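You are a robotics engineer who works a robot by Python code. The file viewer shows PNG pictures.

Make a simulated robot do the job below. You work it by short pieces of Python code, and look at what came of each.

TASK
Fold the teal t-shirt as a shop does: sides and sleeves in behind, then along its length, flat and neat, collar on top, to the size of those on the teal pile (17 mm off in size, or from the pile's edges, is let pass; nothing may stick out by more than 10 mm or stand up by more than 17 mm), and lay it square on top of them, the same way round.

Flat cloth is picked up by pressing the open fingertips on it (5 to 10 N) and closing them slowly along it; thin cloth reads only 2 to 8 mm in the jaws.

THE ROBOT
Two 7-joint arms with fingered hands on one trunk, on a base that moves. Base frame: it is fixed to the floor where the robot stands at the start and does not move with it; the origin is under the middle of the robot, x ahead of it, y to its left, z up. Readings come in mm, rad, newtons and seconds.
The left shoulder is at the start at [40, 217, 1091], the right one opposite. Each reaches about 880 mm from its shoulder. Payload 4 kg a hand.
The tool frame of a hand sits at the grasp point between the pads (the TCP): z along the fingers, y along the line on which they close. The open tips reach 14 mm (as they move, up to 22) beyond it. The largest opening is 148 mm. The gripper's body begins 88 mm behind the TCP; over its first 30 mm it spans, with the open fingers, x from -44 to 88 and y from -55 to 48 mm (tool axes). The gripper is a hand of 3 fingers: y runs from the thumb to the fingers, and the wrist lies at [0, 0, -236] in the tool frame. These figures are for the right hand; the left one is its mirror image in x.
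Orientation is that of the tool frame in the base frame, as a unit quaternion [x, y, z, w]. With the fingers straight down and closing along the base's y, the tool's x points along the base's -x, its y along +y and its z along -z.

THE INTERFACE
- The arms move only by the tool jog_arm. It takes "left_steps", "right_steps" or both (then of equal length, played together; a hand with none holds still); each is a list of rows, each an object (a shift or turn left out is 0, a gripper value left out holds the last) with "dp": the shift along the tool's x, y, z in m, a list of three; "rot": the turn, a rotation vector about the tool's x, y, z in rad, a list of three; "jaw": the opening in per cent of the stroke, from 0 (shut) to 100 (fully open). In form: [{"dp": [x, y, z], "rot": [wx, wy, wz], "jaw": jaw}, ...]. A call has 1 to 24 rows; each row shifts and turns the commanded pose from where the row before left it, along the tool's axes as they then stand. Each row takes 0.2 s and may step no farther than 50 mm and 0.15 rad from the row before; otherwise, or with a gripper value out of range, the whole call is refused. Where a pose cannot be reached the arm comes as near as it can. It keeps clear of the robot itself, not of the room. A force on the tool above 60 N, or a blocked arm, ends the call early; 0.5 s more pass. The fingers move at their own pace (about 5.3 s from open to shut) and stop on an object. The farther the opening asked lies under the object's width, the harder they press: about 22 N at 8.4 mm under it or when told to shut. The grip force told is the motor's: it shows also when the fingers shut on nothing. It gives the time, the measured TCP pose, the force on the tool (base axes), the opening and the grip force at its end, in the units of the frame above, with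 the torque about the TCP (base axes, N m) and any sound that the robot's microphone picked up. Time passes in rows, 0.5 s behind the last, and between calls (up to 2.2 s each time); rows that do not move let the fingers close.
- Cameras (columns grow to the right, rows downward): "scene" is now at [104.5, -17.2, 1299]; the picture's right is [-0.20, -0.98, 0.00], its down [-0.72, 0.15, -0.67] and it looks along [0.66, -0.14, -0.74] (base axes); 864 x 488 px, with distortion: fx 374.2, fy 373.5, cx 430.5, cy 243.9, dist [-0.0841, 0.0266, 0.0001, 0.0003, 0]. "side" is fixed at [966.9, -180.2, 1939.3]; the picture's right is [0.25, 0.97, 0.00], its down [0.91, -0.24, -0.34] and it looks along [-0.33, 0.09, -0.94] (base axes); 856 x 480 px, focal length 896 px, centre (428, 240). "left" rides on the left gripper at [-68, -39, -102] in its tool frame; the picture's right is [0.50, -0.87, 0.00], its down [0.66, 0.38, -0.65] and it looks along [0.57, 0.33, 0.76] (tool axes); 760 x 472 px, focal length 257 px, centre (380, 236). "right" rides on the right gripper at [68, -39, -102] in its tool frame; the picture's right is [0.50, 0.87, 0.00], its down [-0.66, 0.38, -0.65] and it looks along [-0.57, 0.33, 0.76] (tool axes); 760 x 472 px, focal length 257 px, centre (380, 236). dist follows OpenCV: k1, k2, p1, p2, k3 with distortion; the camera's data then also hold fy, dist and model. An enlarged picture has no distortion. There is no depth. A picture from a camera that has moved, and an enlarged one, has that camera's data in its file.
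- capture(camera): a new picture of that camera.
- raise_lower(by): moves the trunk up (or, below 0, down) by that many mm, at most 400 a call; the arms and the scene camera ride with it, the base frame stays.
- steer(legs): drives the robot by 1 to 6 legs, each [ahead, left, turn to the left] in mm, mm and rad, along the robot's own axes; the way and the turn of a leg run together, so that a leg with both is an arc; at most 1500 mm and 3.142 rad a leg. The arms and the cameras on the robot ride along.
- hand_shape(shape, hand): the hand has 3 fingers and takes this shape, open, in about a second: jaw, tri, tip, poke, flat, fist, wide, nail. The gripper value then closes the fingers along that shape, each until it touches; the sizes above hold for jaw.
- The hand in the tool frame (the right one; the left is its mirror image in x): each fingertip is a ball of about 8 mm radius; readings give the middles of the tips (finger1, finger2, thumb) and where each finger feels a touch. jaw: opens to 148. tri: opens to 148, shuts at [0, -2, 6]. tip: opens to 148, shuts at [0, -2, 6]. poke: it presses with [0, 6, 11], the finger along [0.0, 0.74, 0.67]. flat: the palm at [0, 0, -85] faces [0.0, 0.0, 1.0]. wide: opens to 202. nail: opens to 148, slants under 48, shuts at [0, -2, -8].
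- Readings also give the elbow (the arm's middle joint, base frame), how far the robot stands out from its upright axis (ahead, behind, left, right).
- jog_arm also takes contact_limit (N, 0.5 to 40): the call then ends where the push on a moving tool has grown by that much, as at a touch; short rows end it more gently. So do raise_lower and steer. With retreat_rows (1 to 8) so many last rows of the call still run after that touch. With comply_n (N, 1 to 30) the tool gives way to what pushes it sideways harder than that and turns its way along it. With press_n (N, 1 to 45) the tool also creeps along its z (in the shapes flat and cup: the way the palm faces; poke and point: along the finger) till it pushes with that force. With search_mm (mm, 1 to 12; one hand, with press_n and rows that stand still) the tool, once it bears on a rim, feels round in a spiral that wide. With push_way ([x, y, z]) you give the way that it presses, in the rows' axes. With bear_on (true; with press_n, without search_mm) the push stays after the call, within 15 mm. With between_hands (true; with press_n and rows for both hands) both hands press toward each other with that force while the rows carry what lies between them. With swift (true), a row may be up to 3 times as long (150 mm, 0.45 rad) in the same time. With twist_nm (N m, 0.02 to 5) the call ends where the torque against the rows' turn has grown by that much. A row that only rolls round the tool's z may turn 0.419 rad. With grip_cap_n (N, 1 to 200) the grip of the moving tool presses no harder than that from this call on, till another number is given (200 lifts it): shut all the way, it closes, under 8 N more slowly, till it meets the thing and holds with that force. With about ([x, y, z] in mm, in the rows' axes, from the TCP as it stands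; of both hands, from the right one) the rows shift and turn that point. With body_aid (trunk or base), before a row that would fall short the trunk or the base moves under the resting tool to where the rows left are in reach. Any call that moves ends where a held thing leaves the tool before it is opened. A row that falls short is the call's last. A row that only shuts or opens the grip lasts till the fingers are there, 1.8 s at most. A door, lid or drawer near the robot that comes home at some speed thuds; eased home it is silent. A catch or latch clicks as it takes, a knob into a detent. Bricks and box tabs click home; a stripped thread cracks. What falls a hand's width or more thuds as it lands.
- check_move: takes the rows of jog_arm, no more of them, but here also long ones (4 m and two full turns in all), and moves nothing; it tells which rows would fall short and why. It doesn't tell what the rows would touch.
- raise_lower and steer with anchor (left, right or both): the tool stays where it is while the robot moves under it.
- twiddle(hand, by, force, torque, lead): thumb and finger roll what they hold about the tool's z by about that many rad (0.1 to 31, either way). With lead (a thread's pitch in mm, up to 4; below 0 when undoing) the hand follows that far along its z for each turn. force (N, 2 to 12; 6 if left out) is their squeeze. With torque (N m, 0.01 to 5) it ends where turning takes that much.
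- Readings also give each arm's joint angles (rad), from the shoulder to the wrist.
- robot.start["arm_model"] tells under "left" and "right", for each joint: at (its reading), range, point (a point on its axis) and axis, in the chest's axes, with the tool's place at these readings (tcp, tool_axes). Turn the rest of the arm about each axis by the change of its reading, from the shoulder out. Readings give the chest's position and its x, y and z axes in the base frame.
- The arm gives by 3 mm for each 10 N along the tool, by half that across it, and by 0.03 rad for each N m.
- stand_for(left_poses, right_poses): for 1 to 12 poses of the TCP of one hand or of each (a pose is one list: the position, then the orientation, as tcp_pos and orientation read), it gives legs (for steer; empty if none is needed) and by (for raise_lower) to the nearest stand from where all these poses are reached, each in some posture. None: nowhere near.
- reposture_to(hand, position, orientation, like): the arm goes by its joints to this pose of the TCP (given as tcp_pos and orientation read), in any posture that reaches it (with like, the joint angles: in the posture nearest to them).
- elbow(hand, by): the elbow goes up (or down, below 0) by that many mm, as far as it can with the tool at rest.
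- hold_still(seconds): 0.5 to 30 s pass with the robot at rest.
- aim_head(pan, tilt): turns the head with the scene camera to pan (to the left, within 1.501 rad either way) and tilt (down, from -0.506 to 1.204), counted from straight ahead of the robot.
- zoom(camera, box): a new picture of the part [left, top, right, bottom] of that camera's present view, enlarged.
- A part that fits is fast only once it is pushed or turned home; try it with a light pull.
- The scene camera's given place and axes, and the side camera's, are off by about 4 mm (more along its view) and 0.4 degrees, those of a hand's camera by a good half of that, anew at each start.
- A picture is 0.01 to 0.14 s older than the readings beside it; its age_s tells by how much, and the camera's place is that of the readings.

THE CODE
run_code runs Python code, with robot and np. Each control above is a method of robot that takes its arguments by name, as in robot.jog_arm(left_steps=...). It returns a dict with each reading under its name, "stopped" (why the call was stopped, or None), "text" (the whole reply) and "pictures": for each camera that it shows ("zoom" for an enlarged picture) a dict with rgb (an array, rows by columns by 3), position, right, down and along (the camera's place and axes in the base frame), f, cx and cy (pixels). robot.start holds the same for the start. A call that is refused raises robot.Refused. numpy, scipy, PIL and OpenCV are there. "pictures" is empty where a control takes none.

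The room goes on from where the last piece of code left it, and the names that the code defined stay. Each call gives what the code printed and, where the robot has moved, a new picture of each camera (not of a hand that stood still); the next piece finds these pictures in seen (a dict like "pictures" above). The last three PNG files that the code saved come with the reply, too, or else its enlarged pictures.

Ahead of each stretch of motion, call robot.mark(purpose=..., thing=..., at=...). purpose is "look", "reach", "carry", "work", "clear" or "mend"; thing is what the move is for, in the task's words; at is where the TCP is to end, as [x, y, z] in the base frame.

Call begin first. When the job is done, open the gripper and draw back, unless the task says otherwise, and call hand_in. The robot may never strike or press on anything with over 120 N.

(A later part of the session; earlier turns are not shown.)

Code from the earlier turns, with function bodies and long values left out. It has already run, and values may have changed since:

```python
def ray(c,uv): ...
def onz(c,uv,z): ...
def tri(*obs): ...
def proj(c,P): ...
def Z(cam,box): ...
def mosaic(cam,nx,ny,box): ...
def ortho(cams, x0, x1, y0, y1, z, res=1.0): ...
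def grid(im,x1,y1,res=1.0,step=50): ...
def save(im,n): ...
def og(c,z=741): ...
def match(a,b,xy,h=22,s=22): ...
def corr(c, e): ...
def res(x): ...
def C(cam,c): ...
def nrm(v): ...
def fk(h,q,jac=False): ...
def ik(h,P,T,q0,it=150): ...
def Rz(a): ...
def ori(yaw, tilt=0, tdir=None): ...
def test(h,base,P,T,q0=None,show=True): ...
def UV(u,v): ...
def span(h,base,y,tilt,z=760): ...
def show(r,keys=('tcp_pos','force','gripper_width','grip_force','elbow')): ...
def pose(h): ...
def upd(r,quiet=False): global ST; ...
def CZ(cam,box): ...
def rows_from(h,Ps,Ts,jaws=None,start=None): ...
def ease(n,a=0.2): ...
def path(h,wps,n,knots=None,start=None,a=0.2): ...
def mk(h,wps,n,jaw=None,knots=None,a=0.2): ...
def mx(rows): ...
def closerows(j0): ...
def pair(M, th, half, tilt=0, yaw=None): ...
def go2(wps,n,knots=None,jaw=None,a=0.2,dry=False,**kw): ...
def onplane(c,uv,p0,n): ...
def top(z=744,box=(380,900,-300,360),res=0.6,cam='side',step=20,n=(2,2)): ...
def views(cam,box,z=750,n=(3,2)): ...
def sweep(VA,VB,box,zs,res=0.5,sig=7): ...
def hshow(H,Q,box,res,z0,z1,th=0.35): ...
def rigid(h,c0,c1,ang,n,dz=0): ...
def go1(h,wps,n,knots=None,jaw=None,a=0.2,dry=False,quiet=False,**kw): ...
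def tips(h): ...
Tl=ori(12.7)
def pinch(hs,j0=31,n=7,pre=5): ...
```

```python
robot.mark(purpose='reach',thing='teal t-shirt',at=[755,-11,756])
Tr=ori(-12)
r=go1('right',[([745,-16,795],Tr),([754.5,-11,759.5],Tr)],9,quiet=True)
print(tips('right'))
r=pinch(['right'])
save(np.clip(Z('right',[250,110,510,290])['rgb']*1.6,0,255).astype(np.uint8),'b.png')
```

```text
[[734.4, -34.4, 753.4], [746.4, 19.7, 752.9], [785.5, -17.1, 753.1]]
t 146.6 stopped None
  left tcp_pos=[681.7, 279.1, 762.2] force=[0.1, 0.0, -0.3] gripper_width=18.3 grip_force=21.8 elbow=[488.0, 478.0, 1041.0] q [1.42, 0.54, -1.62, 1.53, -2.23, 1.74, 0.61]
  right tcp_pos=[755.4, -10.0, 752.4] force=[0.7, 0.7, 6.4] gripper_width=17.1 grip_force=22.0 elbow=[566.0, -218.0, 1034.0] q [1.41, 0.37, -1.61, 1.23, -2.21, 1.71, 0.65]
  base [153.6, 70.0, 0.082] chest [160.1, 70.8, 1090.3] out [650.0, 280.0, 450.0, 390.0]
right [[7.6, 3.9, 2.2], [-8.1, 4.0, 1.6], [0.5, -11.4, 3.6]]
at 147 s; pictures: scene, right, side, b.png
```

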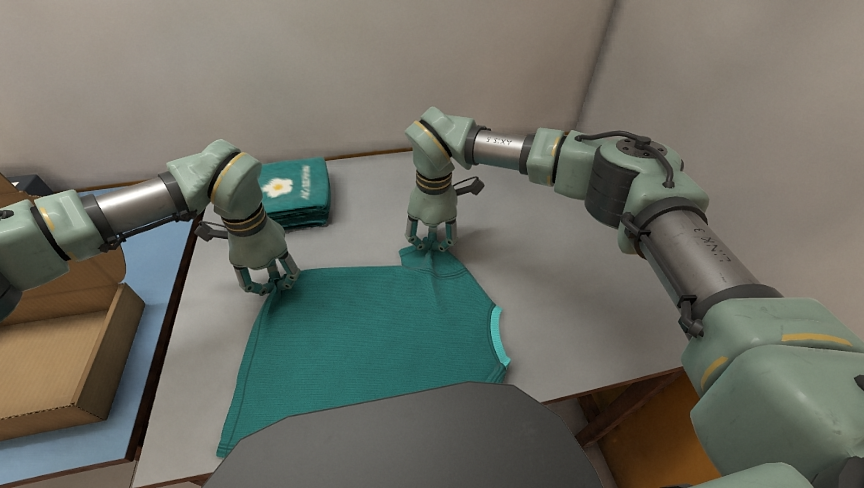

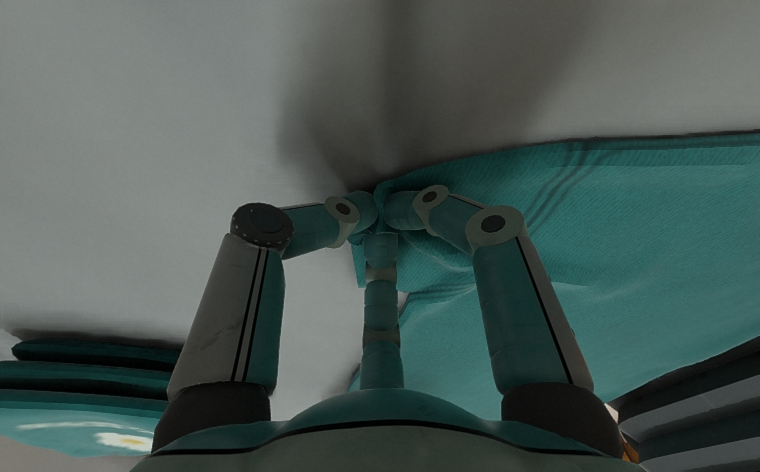

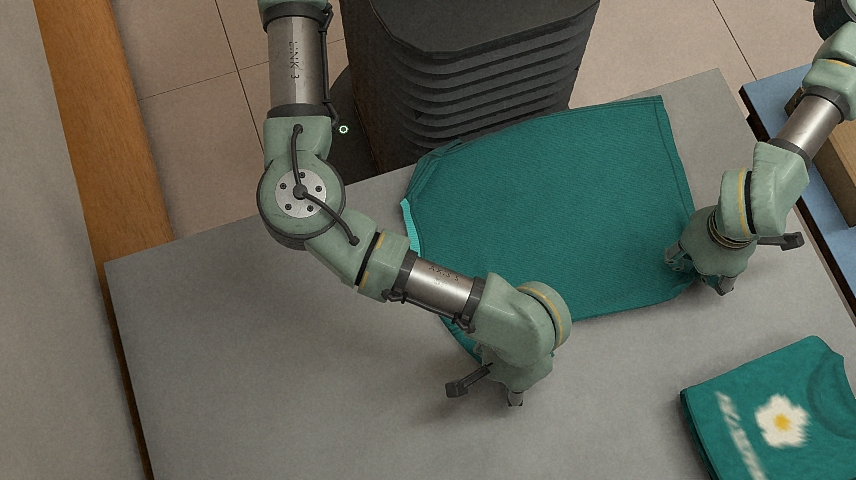

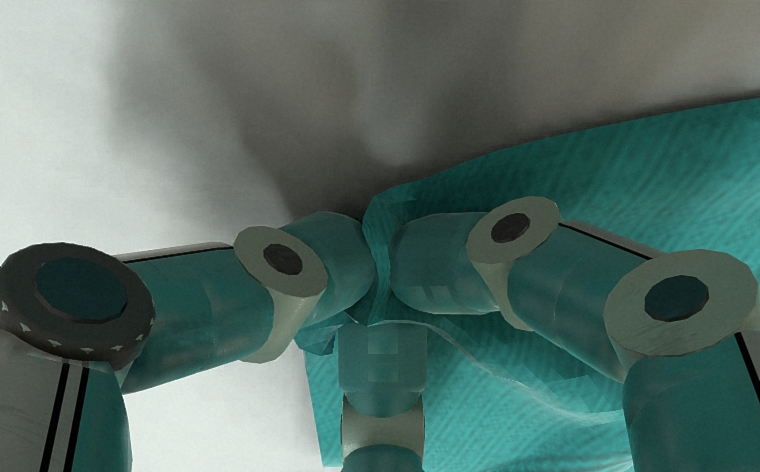

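```python
robot.mark(purpose='work',thing='teal t-shirt',at=[915,-22,850])
wl=[([692,277,772],ori(12)),([750,264,790],ori(8,3)),([802,250,822],ori(5,12))]
wr=[([768,-11,768],ori(-11)),([845,-17,795],ori(-6,14,8)),([915,-23,850],ori(-2,27,10))]
r=go2(list(zip(wl,wr)),18)
if r: save(top(box=(400,900,-240,320),res=0.6),'a.png')
```

```text
t 151.2 stopped None
  left tcp_pos=[802.2, 249.4, 821.7] force=[-0.2, 0.1, 0.0] gripper_width=18.3 grip_force=21.5 elbow=[522.9, 410.0, 1075.0] q [1.53, 0.34, -1.61, 1.16, -2.23, 1.63, 0.36]
  right tcp_pos=[916.0, -23.6, 844.9] force=[0.0, 0.0, -1.0] gripper_width=16.1 grip_force=22.2 elbow=[574.0, -197.0, 1068.0] q [1.5, 0.31, -1.52, 0.93, -2.27, 1.36, 0.4]
  base [153.6, 70.0, 0.082] chest [161.3, 70.5, 1090.3] out [790.0, 280.0, 380.0, 370.0]
at 152 s; pictures: scene, right, left, side, a.png
```

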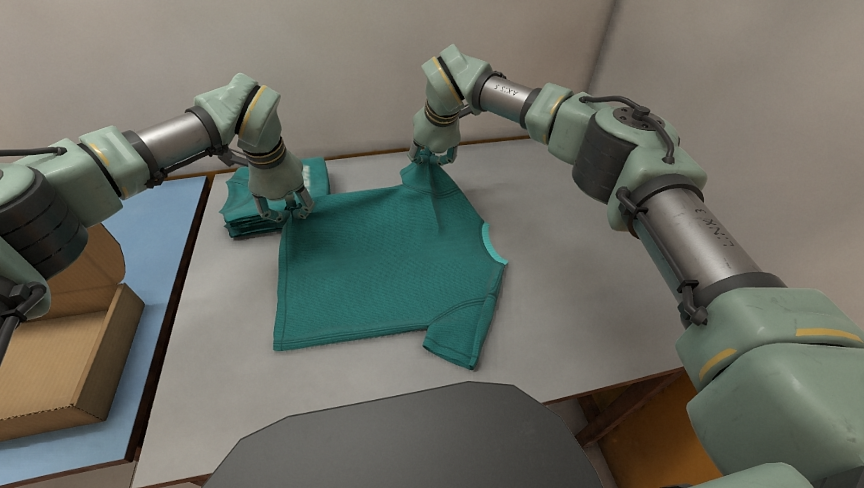

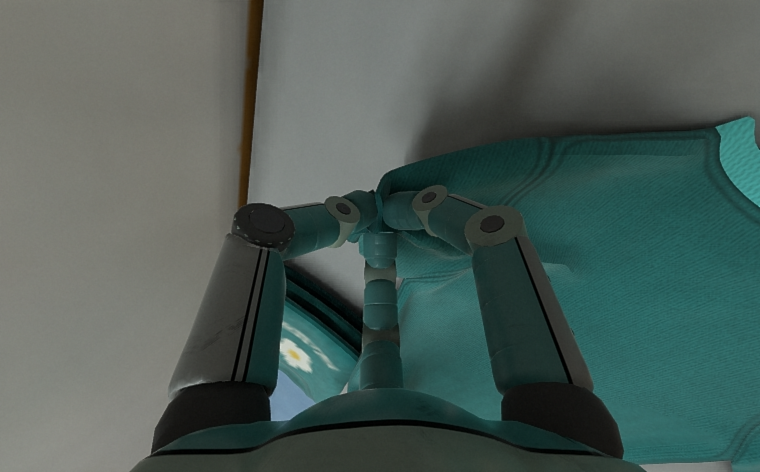

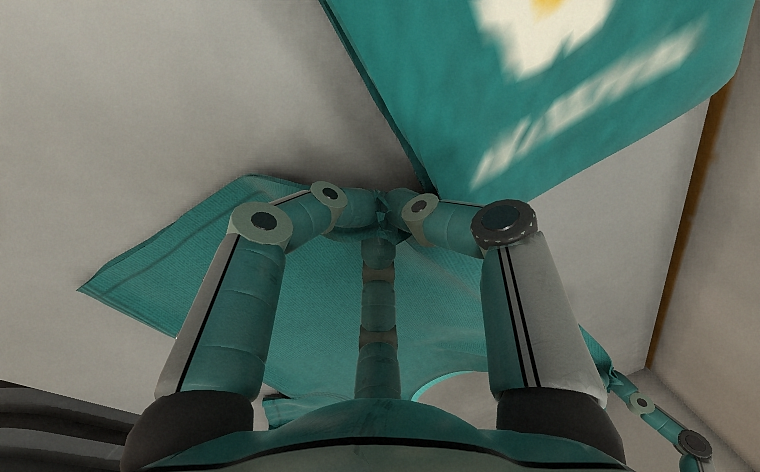

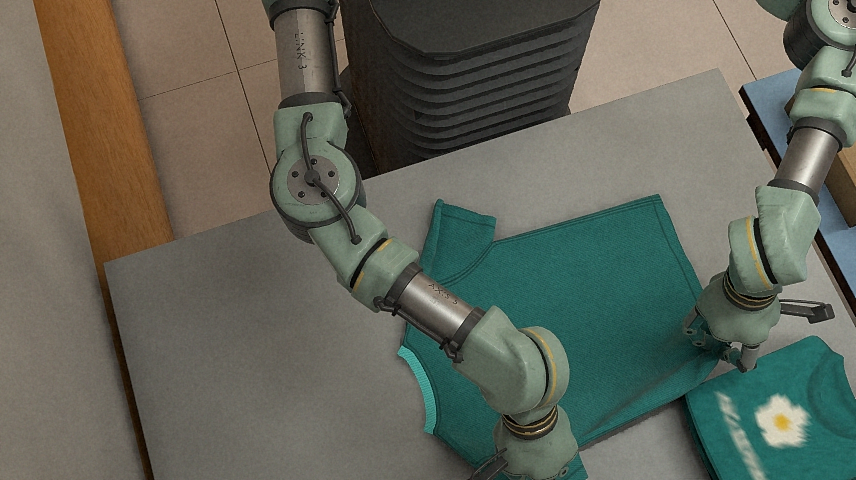

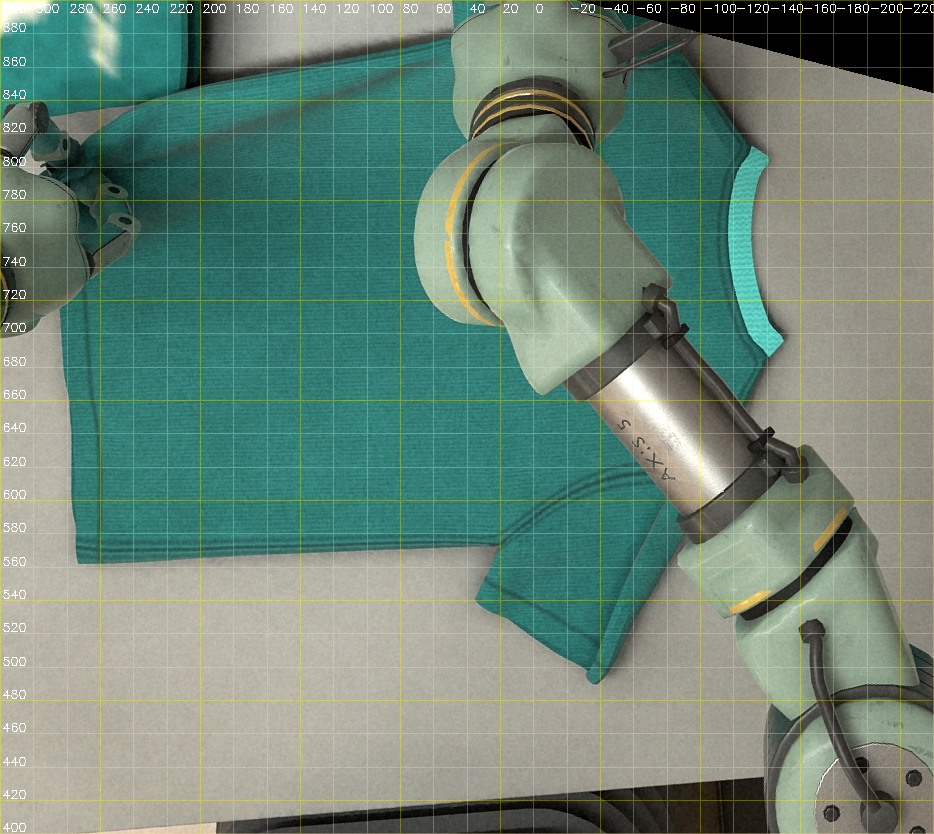

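```python
robot.mark(purpose='work',thing='teal t-shirt',at=[716,-36,772])
wl=[([812,252,804],ori(4,20)),([806,255,792],ori(3,28)),([798,256,783],ori(3,33)),([793,257,778],ori(3,35))]
wr=[([842,-29,882],ori(-4,28,3)),([775,-33,856],ori(-6,30,3)),([733,-36,810],ori(-6,33,3)),([719,-36,782],ori(-6,35,3))]
r=go2(list(zip(wl,wr)),20,knots=[0,0.36,0.65,0.88,1])
if r:
    save(top(box=(440,900,-200,320),res=0.5),'a.png')
    save(np.clip(Z('scene',[250,170,550,340])['rgb']*1.5,0,255).astype(np.uint8),'b.png')
```

```text
t 157.4 stopped None
  left tcp_pos=[792.7, 257.5, 778.9] force=[0.2, -2.4, 0.6] gripper_width=18.3 grip_force=21.5 elbow=[489.0, 470.0, 1024.0] q [1.37, 0.52, -1.64, 1.62, -2.74, 1.39, 0.86]
  right tcp_pos=[718.0, -35.7, 782.2] force=[1.1, 0.3, -0.4] gripper_width=16.1 grip_force=22.1 elbow=[538.0, -308.0, 1060.0] q [1.5, 0.63, -1.87, 2.04, -2.87, 1.53, 1.36]
  base [153.6, 70.0, 0.082] chest [160.4, 70.3, 1090.9] out [680.0, 280.0, 440.0, 480.0]
at 157 s; pictures: scene, right, left, side, a.png, b.png
```

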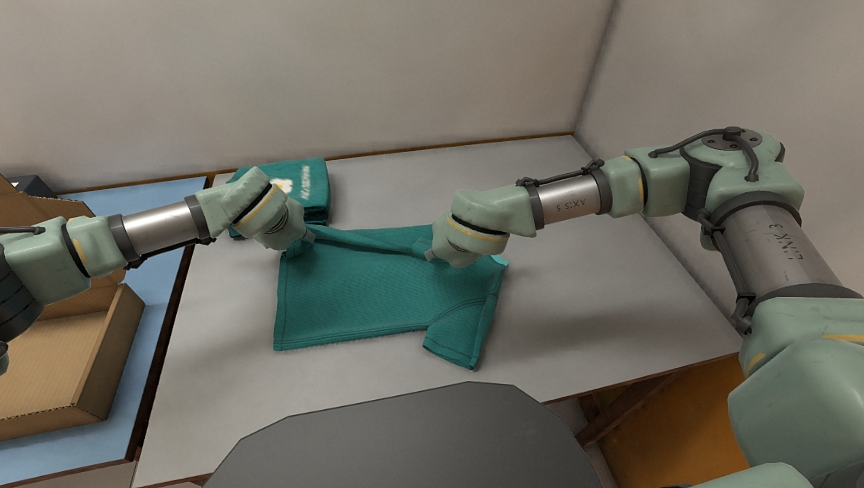

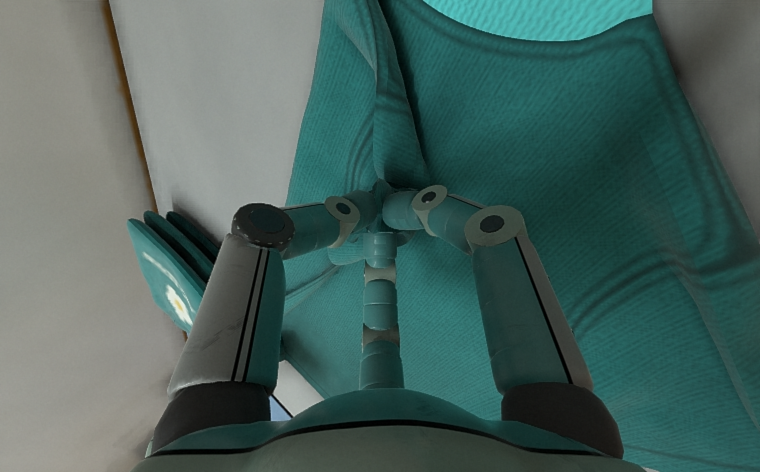

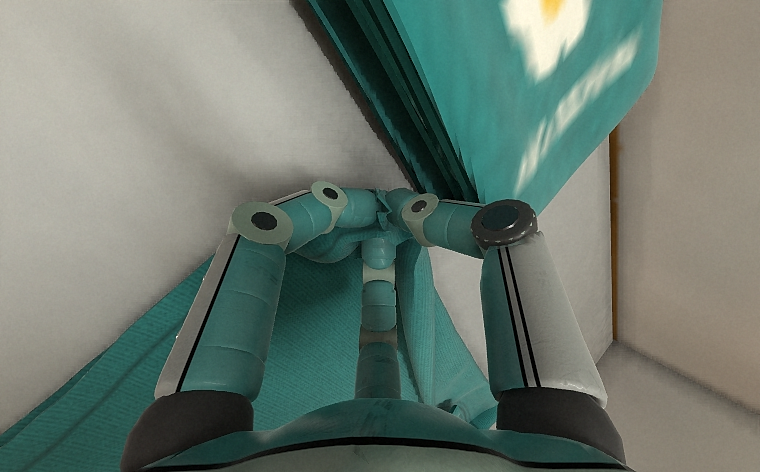

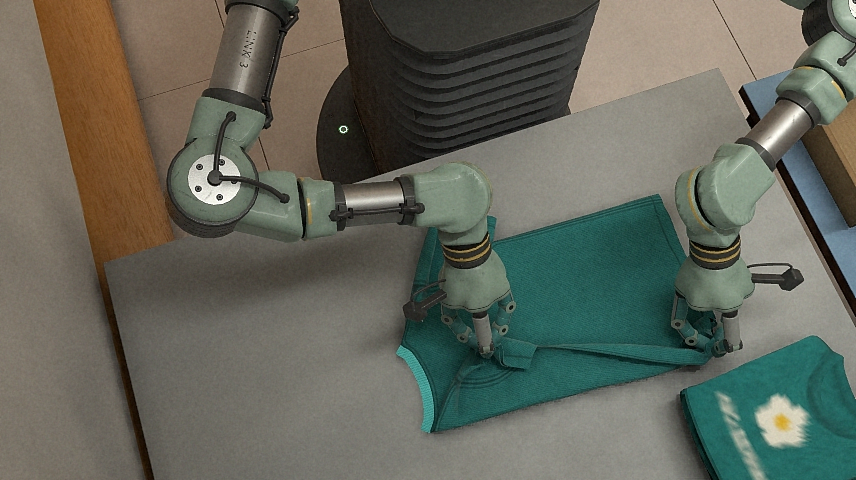

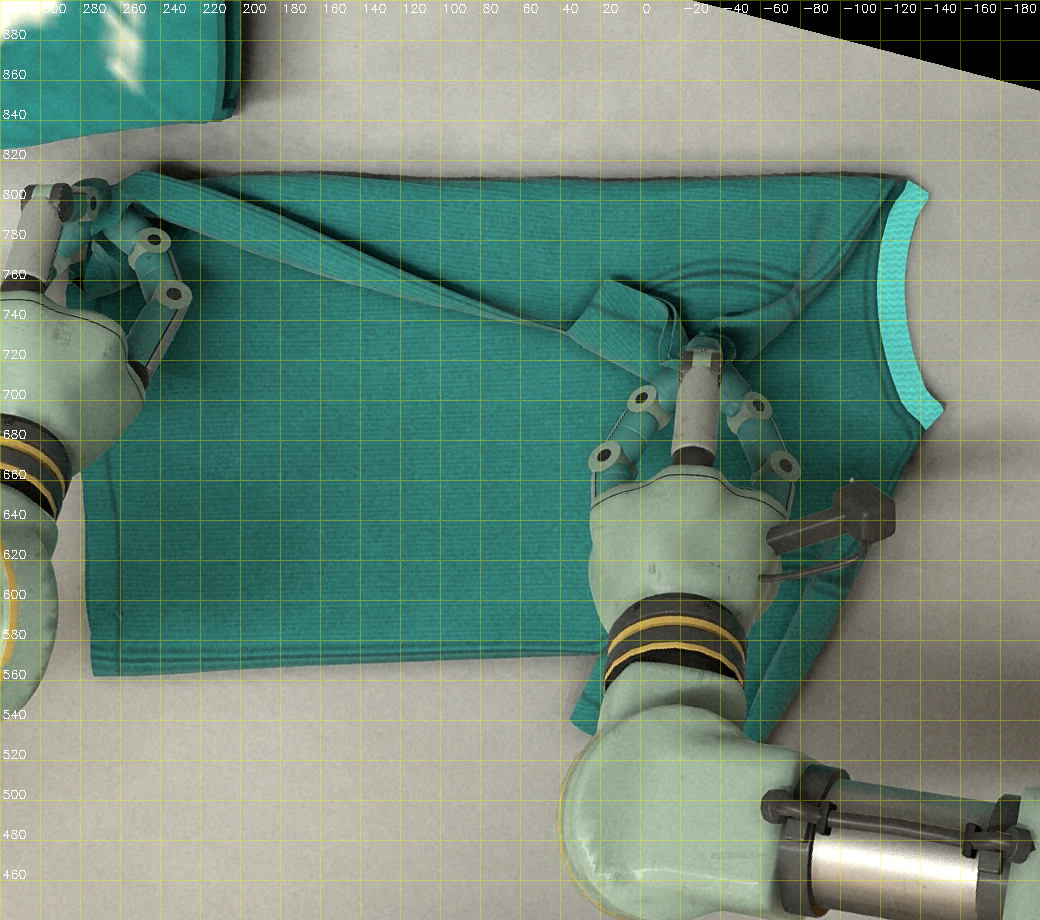

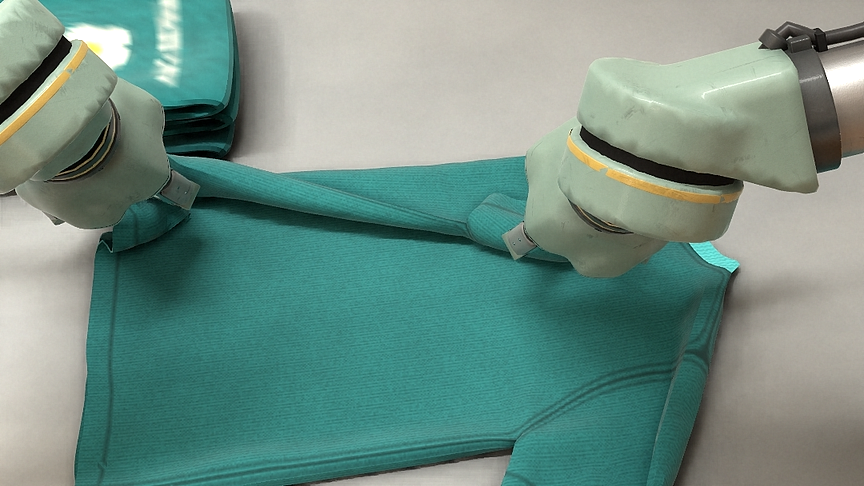

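```python
robot.mark(purpose='mend',thing='teal t-shirt',at=[888,-50,820])
wl=[([799,240,785],ori(3,30)),([809,236,796],ori(3,24)),([816,236,802],ori(3,18))]
wr=[([770,-42,832],ori(-6,32,3)),([830,-48,852],ori(-5,28,3)),([890,-50,820],ori(-4,24,5))]
r=go2(list(zip(wl,wr)),16,knots=[0,0.35,0.66,1])
if r:
    save(top(box=(440,920,-200,320),res=0.5),'a.png')
    save(np.clip(Z('scene',[250,140,550,310])['rgb']*1.5,0,255).astype(np.uint8),'b.png')
```

```text
t 161.1 stopped None
  left tcp_pos=[816.0, 236.1, 802.8] force=[-0.6, -0.7, 0.2] gripper_width=18.3 grip_force=22.0 elbow=[522.0, 410.0, 1057.0] q [1.48, 0.34, -1.6, 1.21, -2.33, 1.51, 0.46]
  right tcp_pos=[890.6, -49.9, 820.3] force=[1.0, 0.3, -0.8] gripper_width=15.8 grip_force=21.9 elbow=[569.0, -227.0, 1076.0] q [1.54, 0.39, -1.7, 1.08, -2.2, 1.31, 0.55]
  base [153.6, 70.0, 0.082] chest [161.2, 70.4, 1090.9] out [760.0, 280.0, 380.0, 400.0]
at 161 s; pictures: scene, right, left, side, a.png, b.png
```

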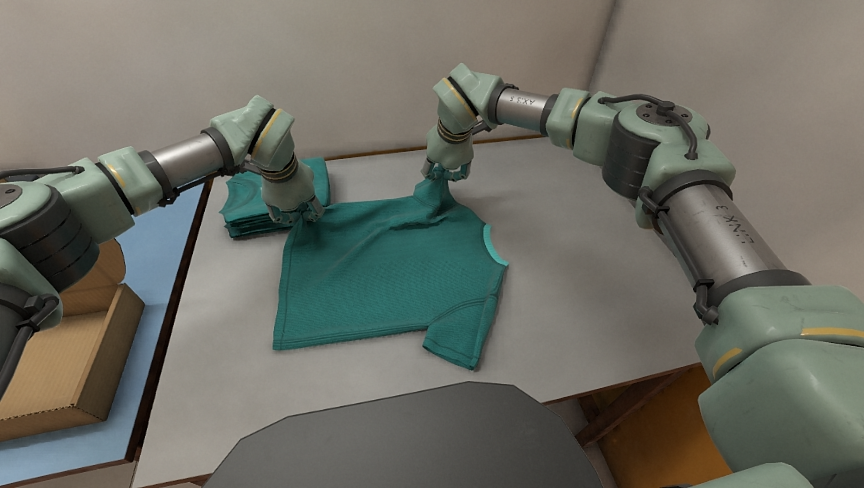

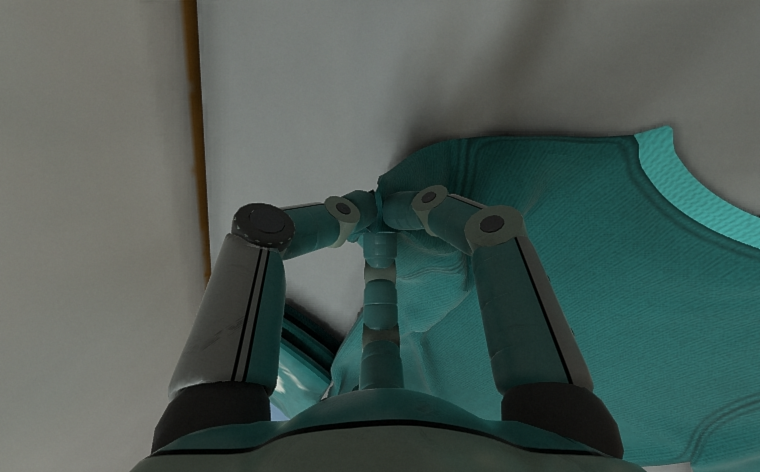

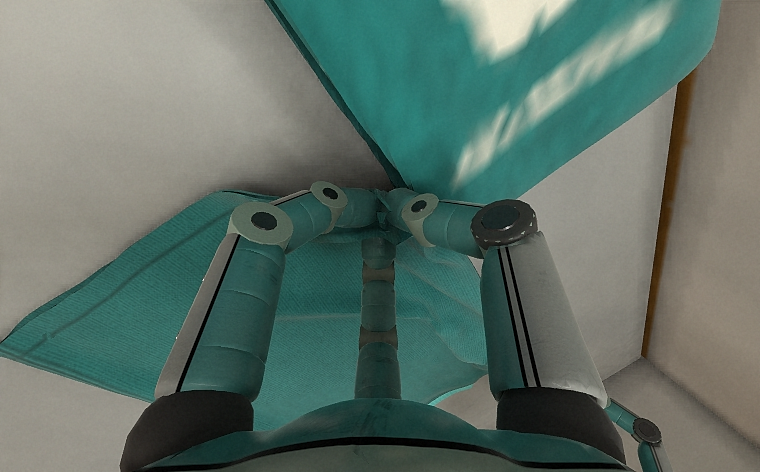

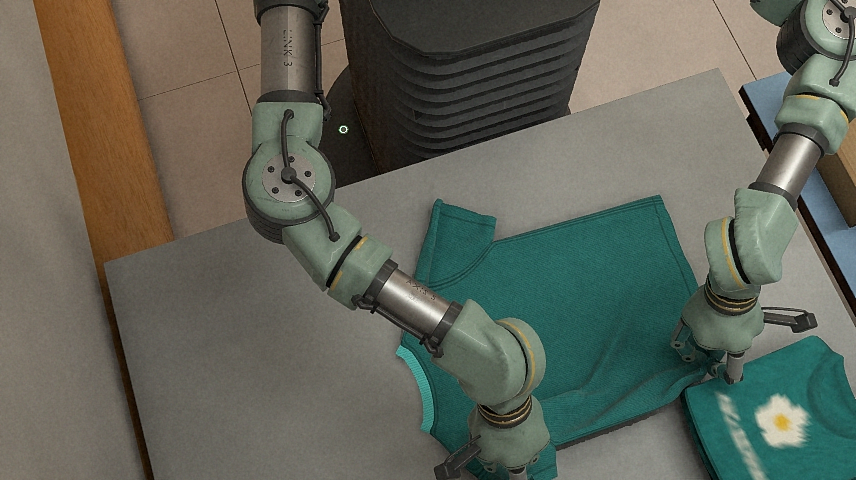

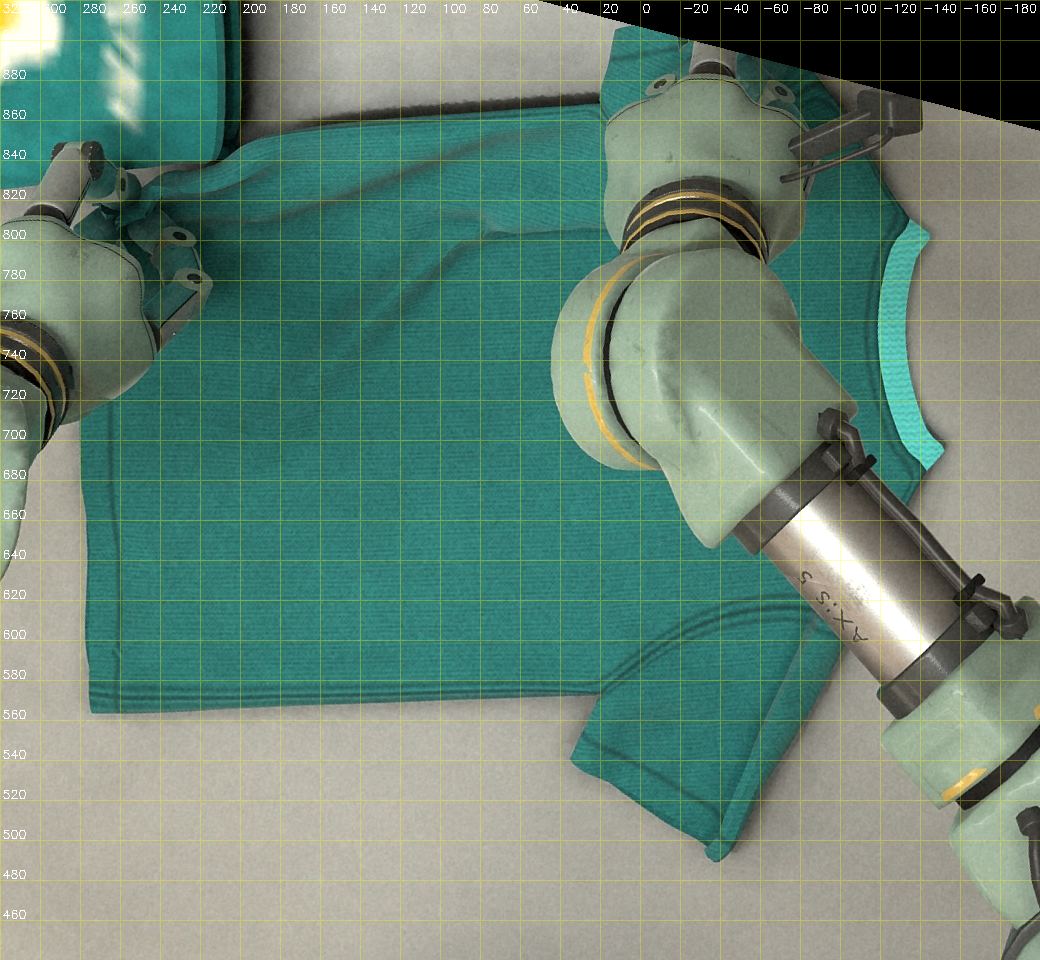

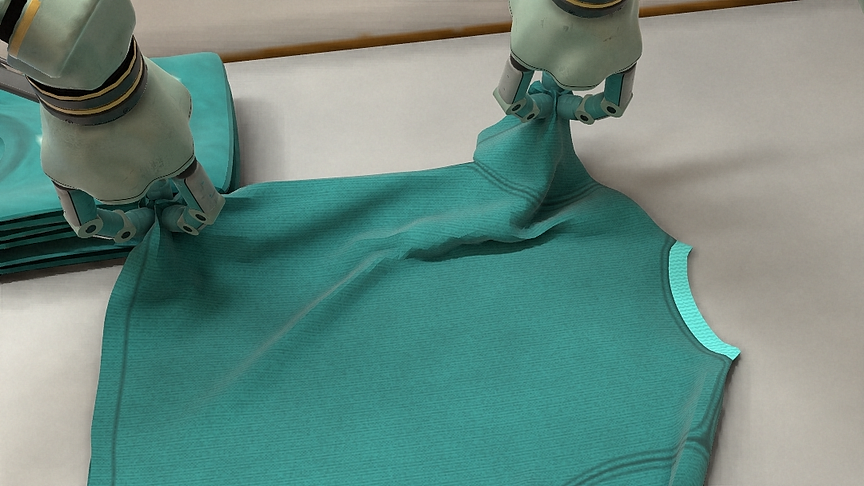

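```python
robot.mark(purpose='mend',thing='teal t-shirt',at=[945,-48,803])
wl=[([824,234,811],ori(3,22))];wr=[([946,-48,803],ori(-3,32,7))]
r=go2(list(zip(wl,wr)),8)
if r:
    save(top(box=(440,920,-200,320),res=0.5),'a.png')
    save(np.clip(Z('scene',[250,140,550,310])['rgb']*1.5,0,255).astype(np.uint8),'b.png')
```

```text
t 164.0 stopped None
  left tcp_pos=[823.8, 233.7, 810.6] force=[-0.2, -1.1, -0.3] gripper_width=18.0 grip_force=22.2 elbow=[521.0, 413.0, 1058.0] q [1.48, 0.35, -1.6, 1.25, -2.37, 1.48, 0.52]
  right tcp_pos=[945.7, -48.6, 802.9] force=[1.0, 1.2, -1.2] gripper_width=15.8 grip_force=21.9 elbow=[573.0, -193.0, 1049.0] q [1.46, 0.3, -1.63, 0.81, -2.19, 1.1, 0.48]
  base [153.6, 70.0, 0.082] chest [161.3, 70.4, 1090.9] out [810.0, 280.0, 380.0, 360.0]
at 164 s; pictures: scene, right, left, side, a.png, b.png
```

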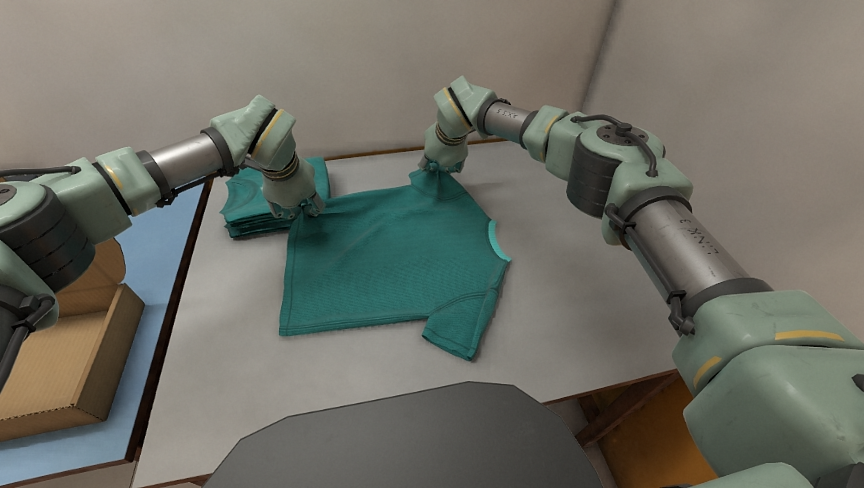

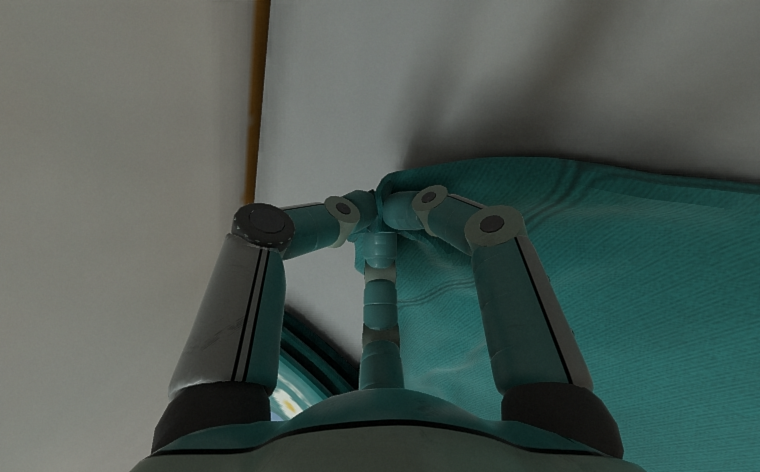

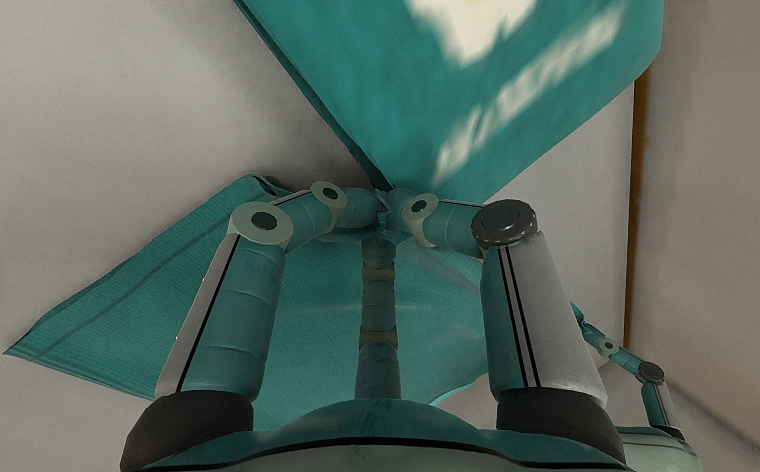

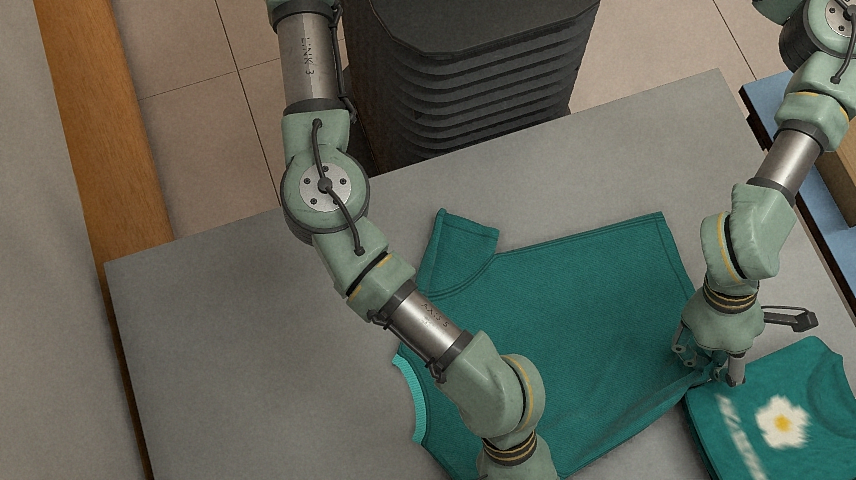

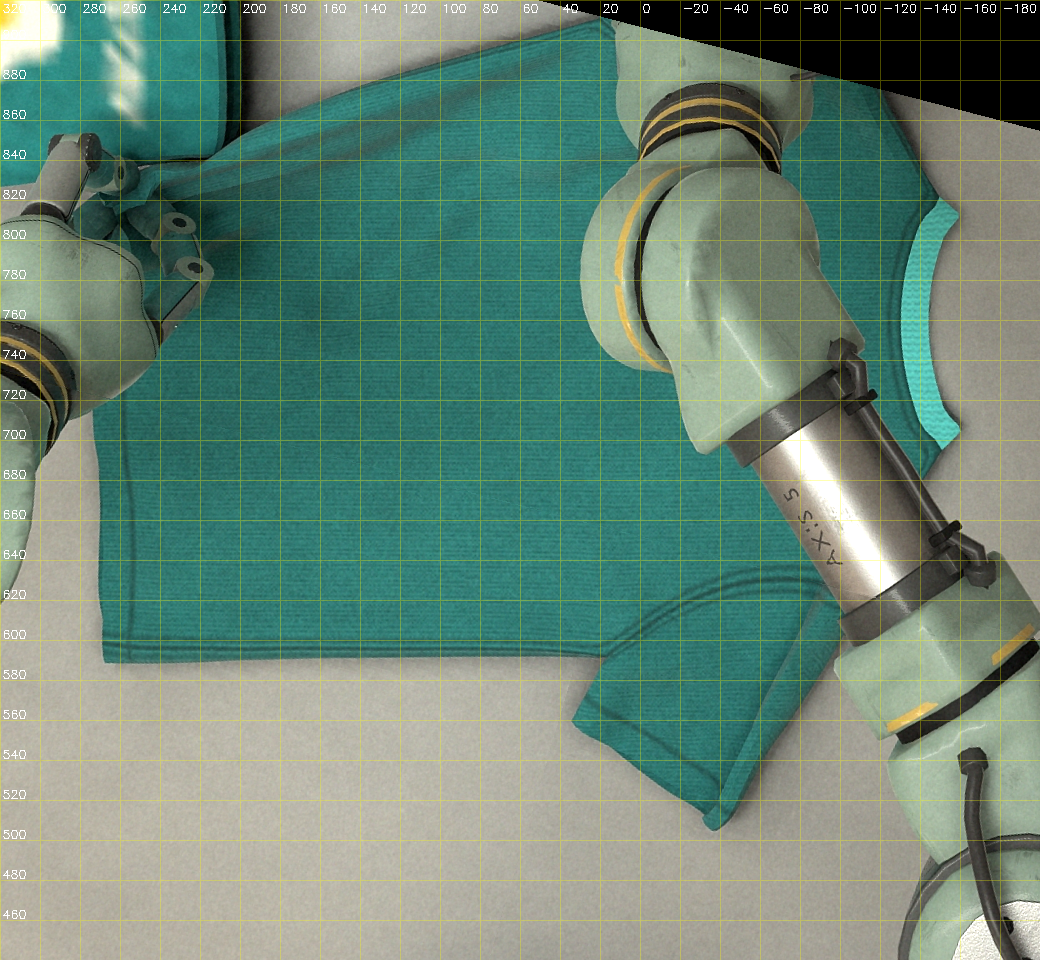

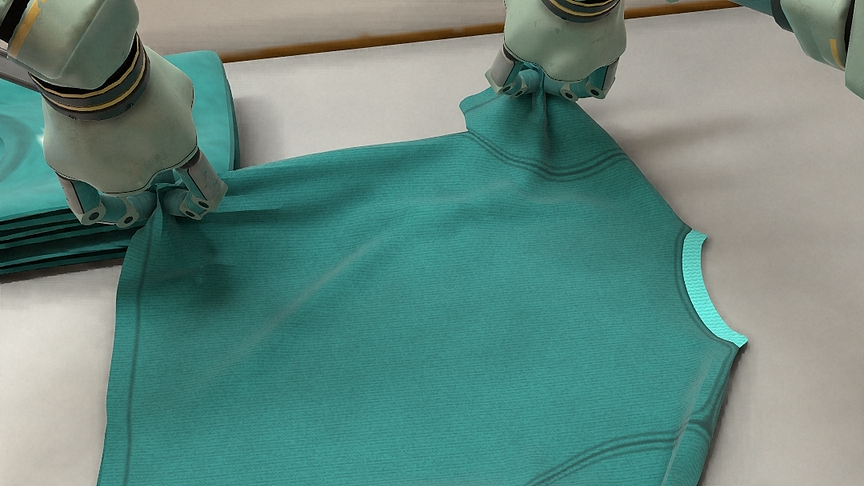

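```python
robot.mark(purpose='work',thing='teal t-shirt',at=[742,-56,778])
wl=[([819,233,803],ori(3,27)),([815,232,793],ori(3,33))]
wr=[([903,-52,842],ori(-4,31,5)),([842,-57,860],ori(-5,31,3))]
r=go2(list(zip(wl,wr)),10)
if r:
    save(top(box=(480,920,-200,320),res=0.5),'a.png')
    save(np.clip(Z('scene',[250,140,550,310])['rgb']*1.5,0,255).astype(np.uint8),'b.png')
```

```text
t 167.2 stopped None
  left tcp_pos=[815.0, 231.7, 793.1] force=[0.1, -1.6, 1.0] gripper_width=17.7 grip_force=22.4 elbow=[506.0, 439.0, 1035.0] q [1.4, 0.43, -1.62, 1.48, -2.65, 1.39, 0.79]
  right tcp_pos=[841.9, -57.5, 859.7] force=[0.9, 0.8, -0.8] gripper_width=15.8 grip_force=22.2 elbow=[549.0, -286.0, 1105.0] q [1.62, 0.56, -1.74, 1.53, -2.4, 1.36, 0.88]
  base [153.6, 70.0, 0.082] chest [160.9, 70.3, 1093.2] out [710.0, 280.0, 410.0, 460.0]
at 167 s; pictures: scene, right, left, side, a.png, b.png
```

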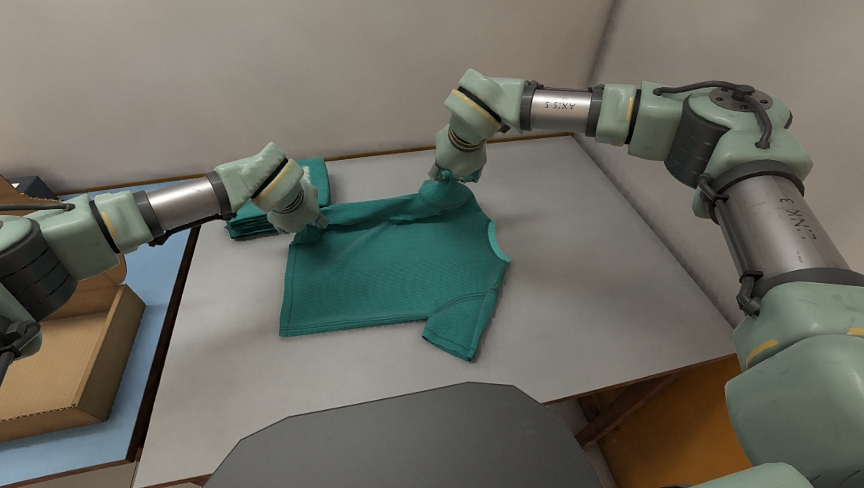

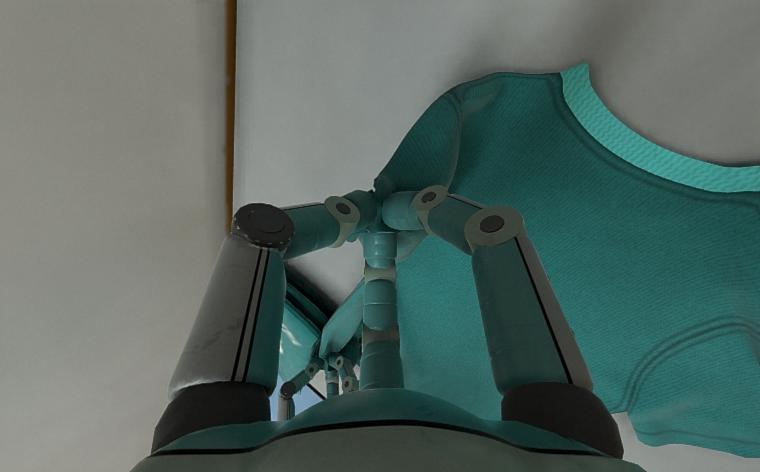

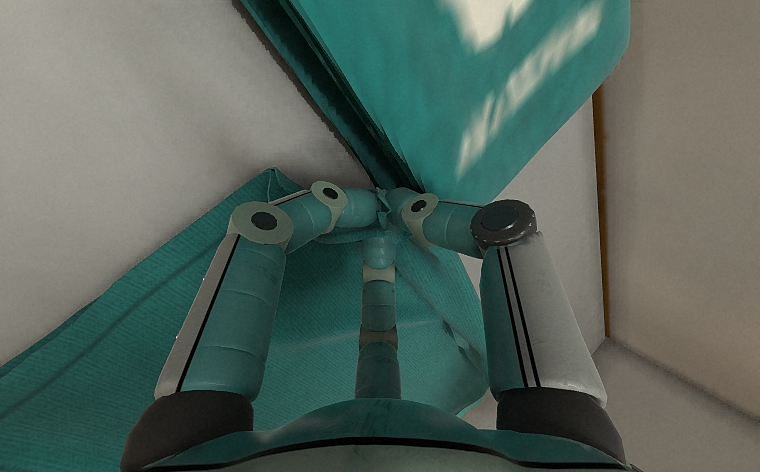

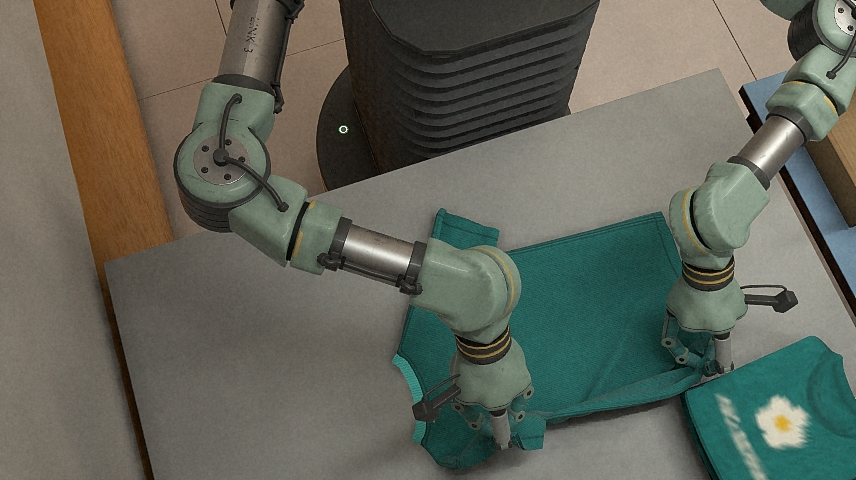

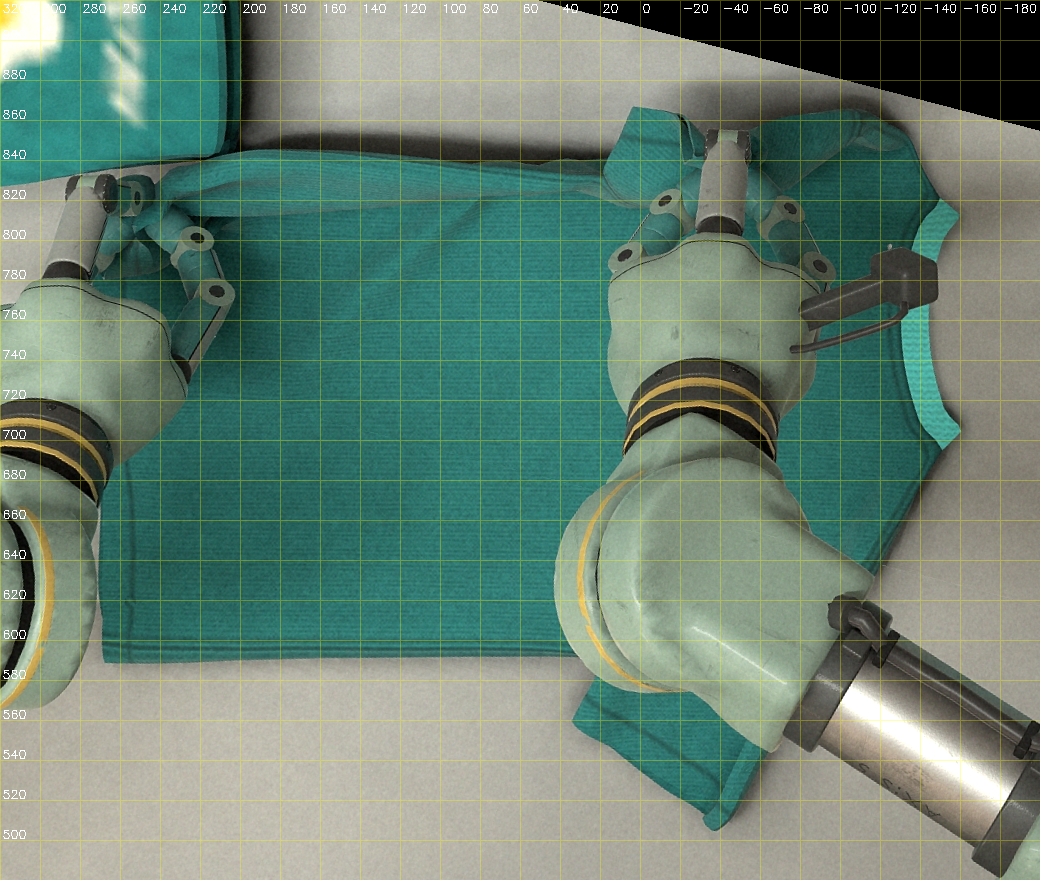

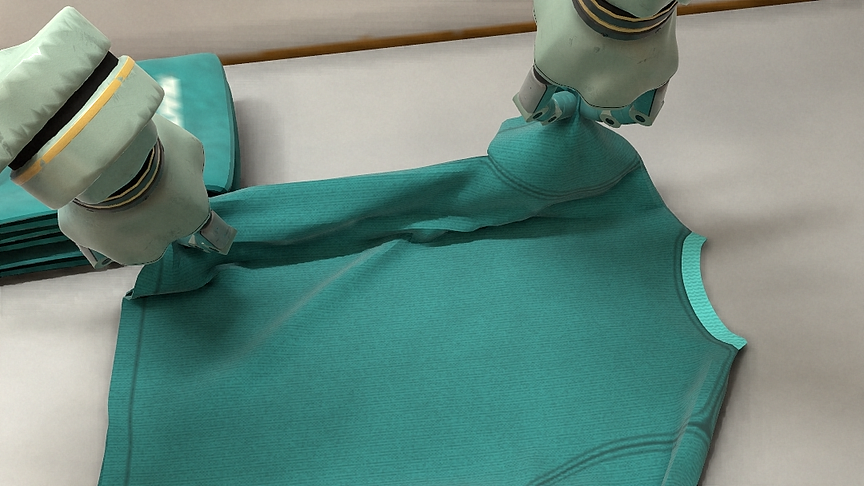

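```python
wl=[([813,232,787],ori(3,35)),([810,232,783],ori(3,36)),([808,232,780],ori(3,37))]
wr=[([790,-56,838],ori(-6,33,3)),([757,-55,805],ori(-6,35,3)),([742,-54,780],ori(-6,35,3))]
r=go2(list(zip(wl,wr)),12,knots=[0,0.42,0.78,1])
if r:
    save(top(box=(480,920,-200,320),res=0.5),'a.png')
    save(np.clip(Z('scene',[250,140,550,310])['rgb']*1.5,0,255).astype(np.uint8),'b.png')
```

```text
t 170.1 stopped None
  left tcp_pos=[807.7, 231.6, 780.2] force=[-0.2, -2.0, 1.3] gripper_width=17.7 grip_force=22.1 elbow=[500.0, 448.0, 1020.0] q [1.37, 0.45, -1.64, 1.56, -2.77, 1.38, 0.89]
  right tcp_pos=[741.4, -53.6, 780.3] force=[2.1, 0.2, -0.4] gripper_width=15.8 grip_force=21.6 elbow=[532.0, -319.0, 1059.0] q [1.49, 0.66, -1.85, 1.96, -2.81, 1.45, 1.31]
  base [153.6, 70.0, 0.082] chest [160.4, 70.0, 1089.5] out [690.0, 280.0, 420.0, 490.0]
at 172 s; pictures: scene, right, left, side, a.png, b.png
```

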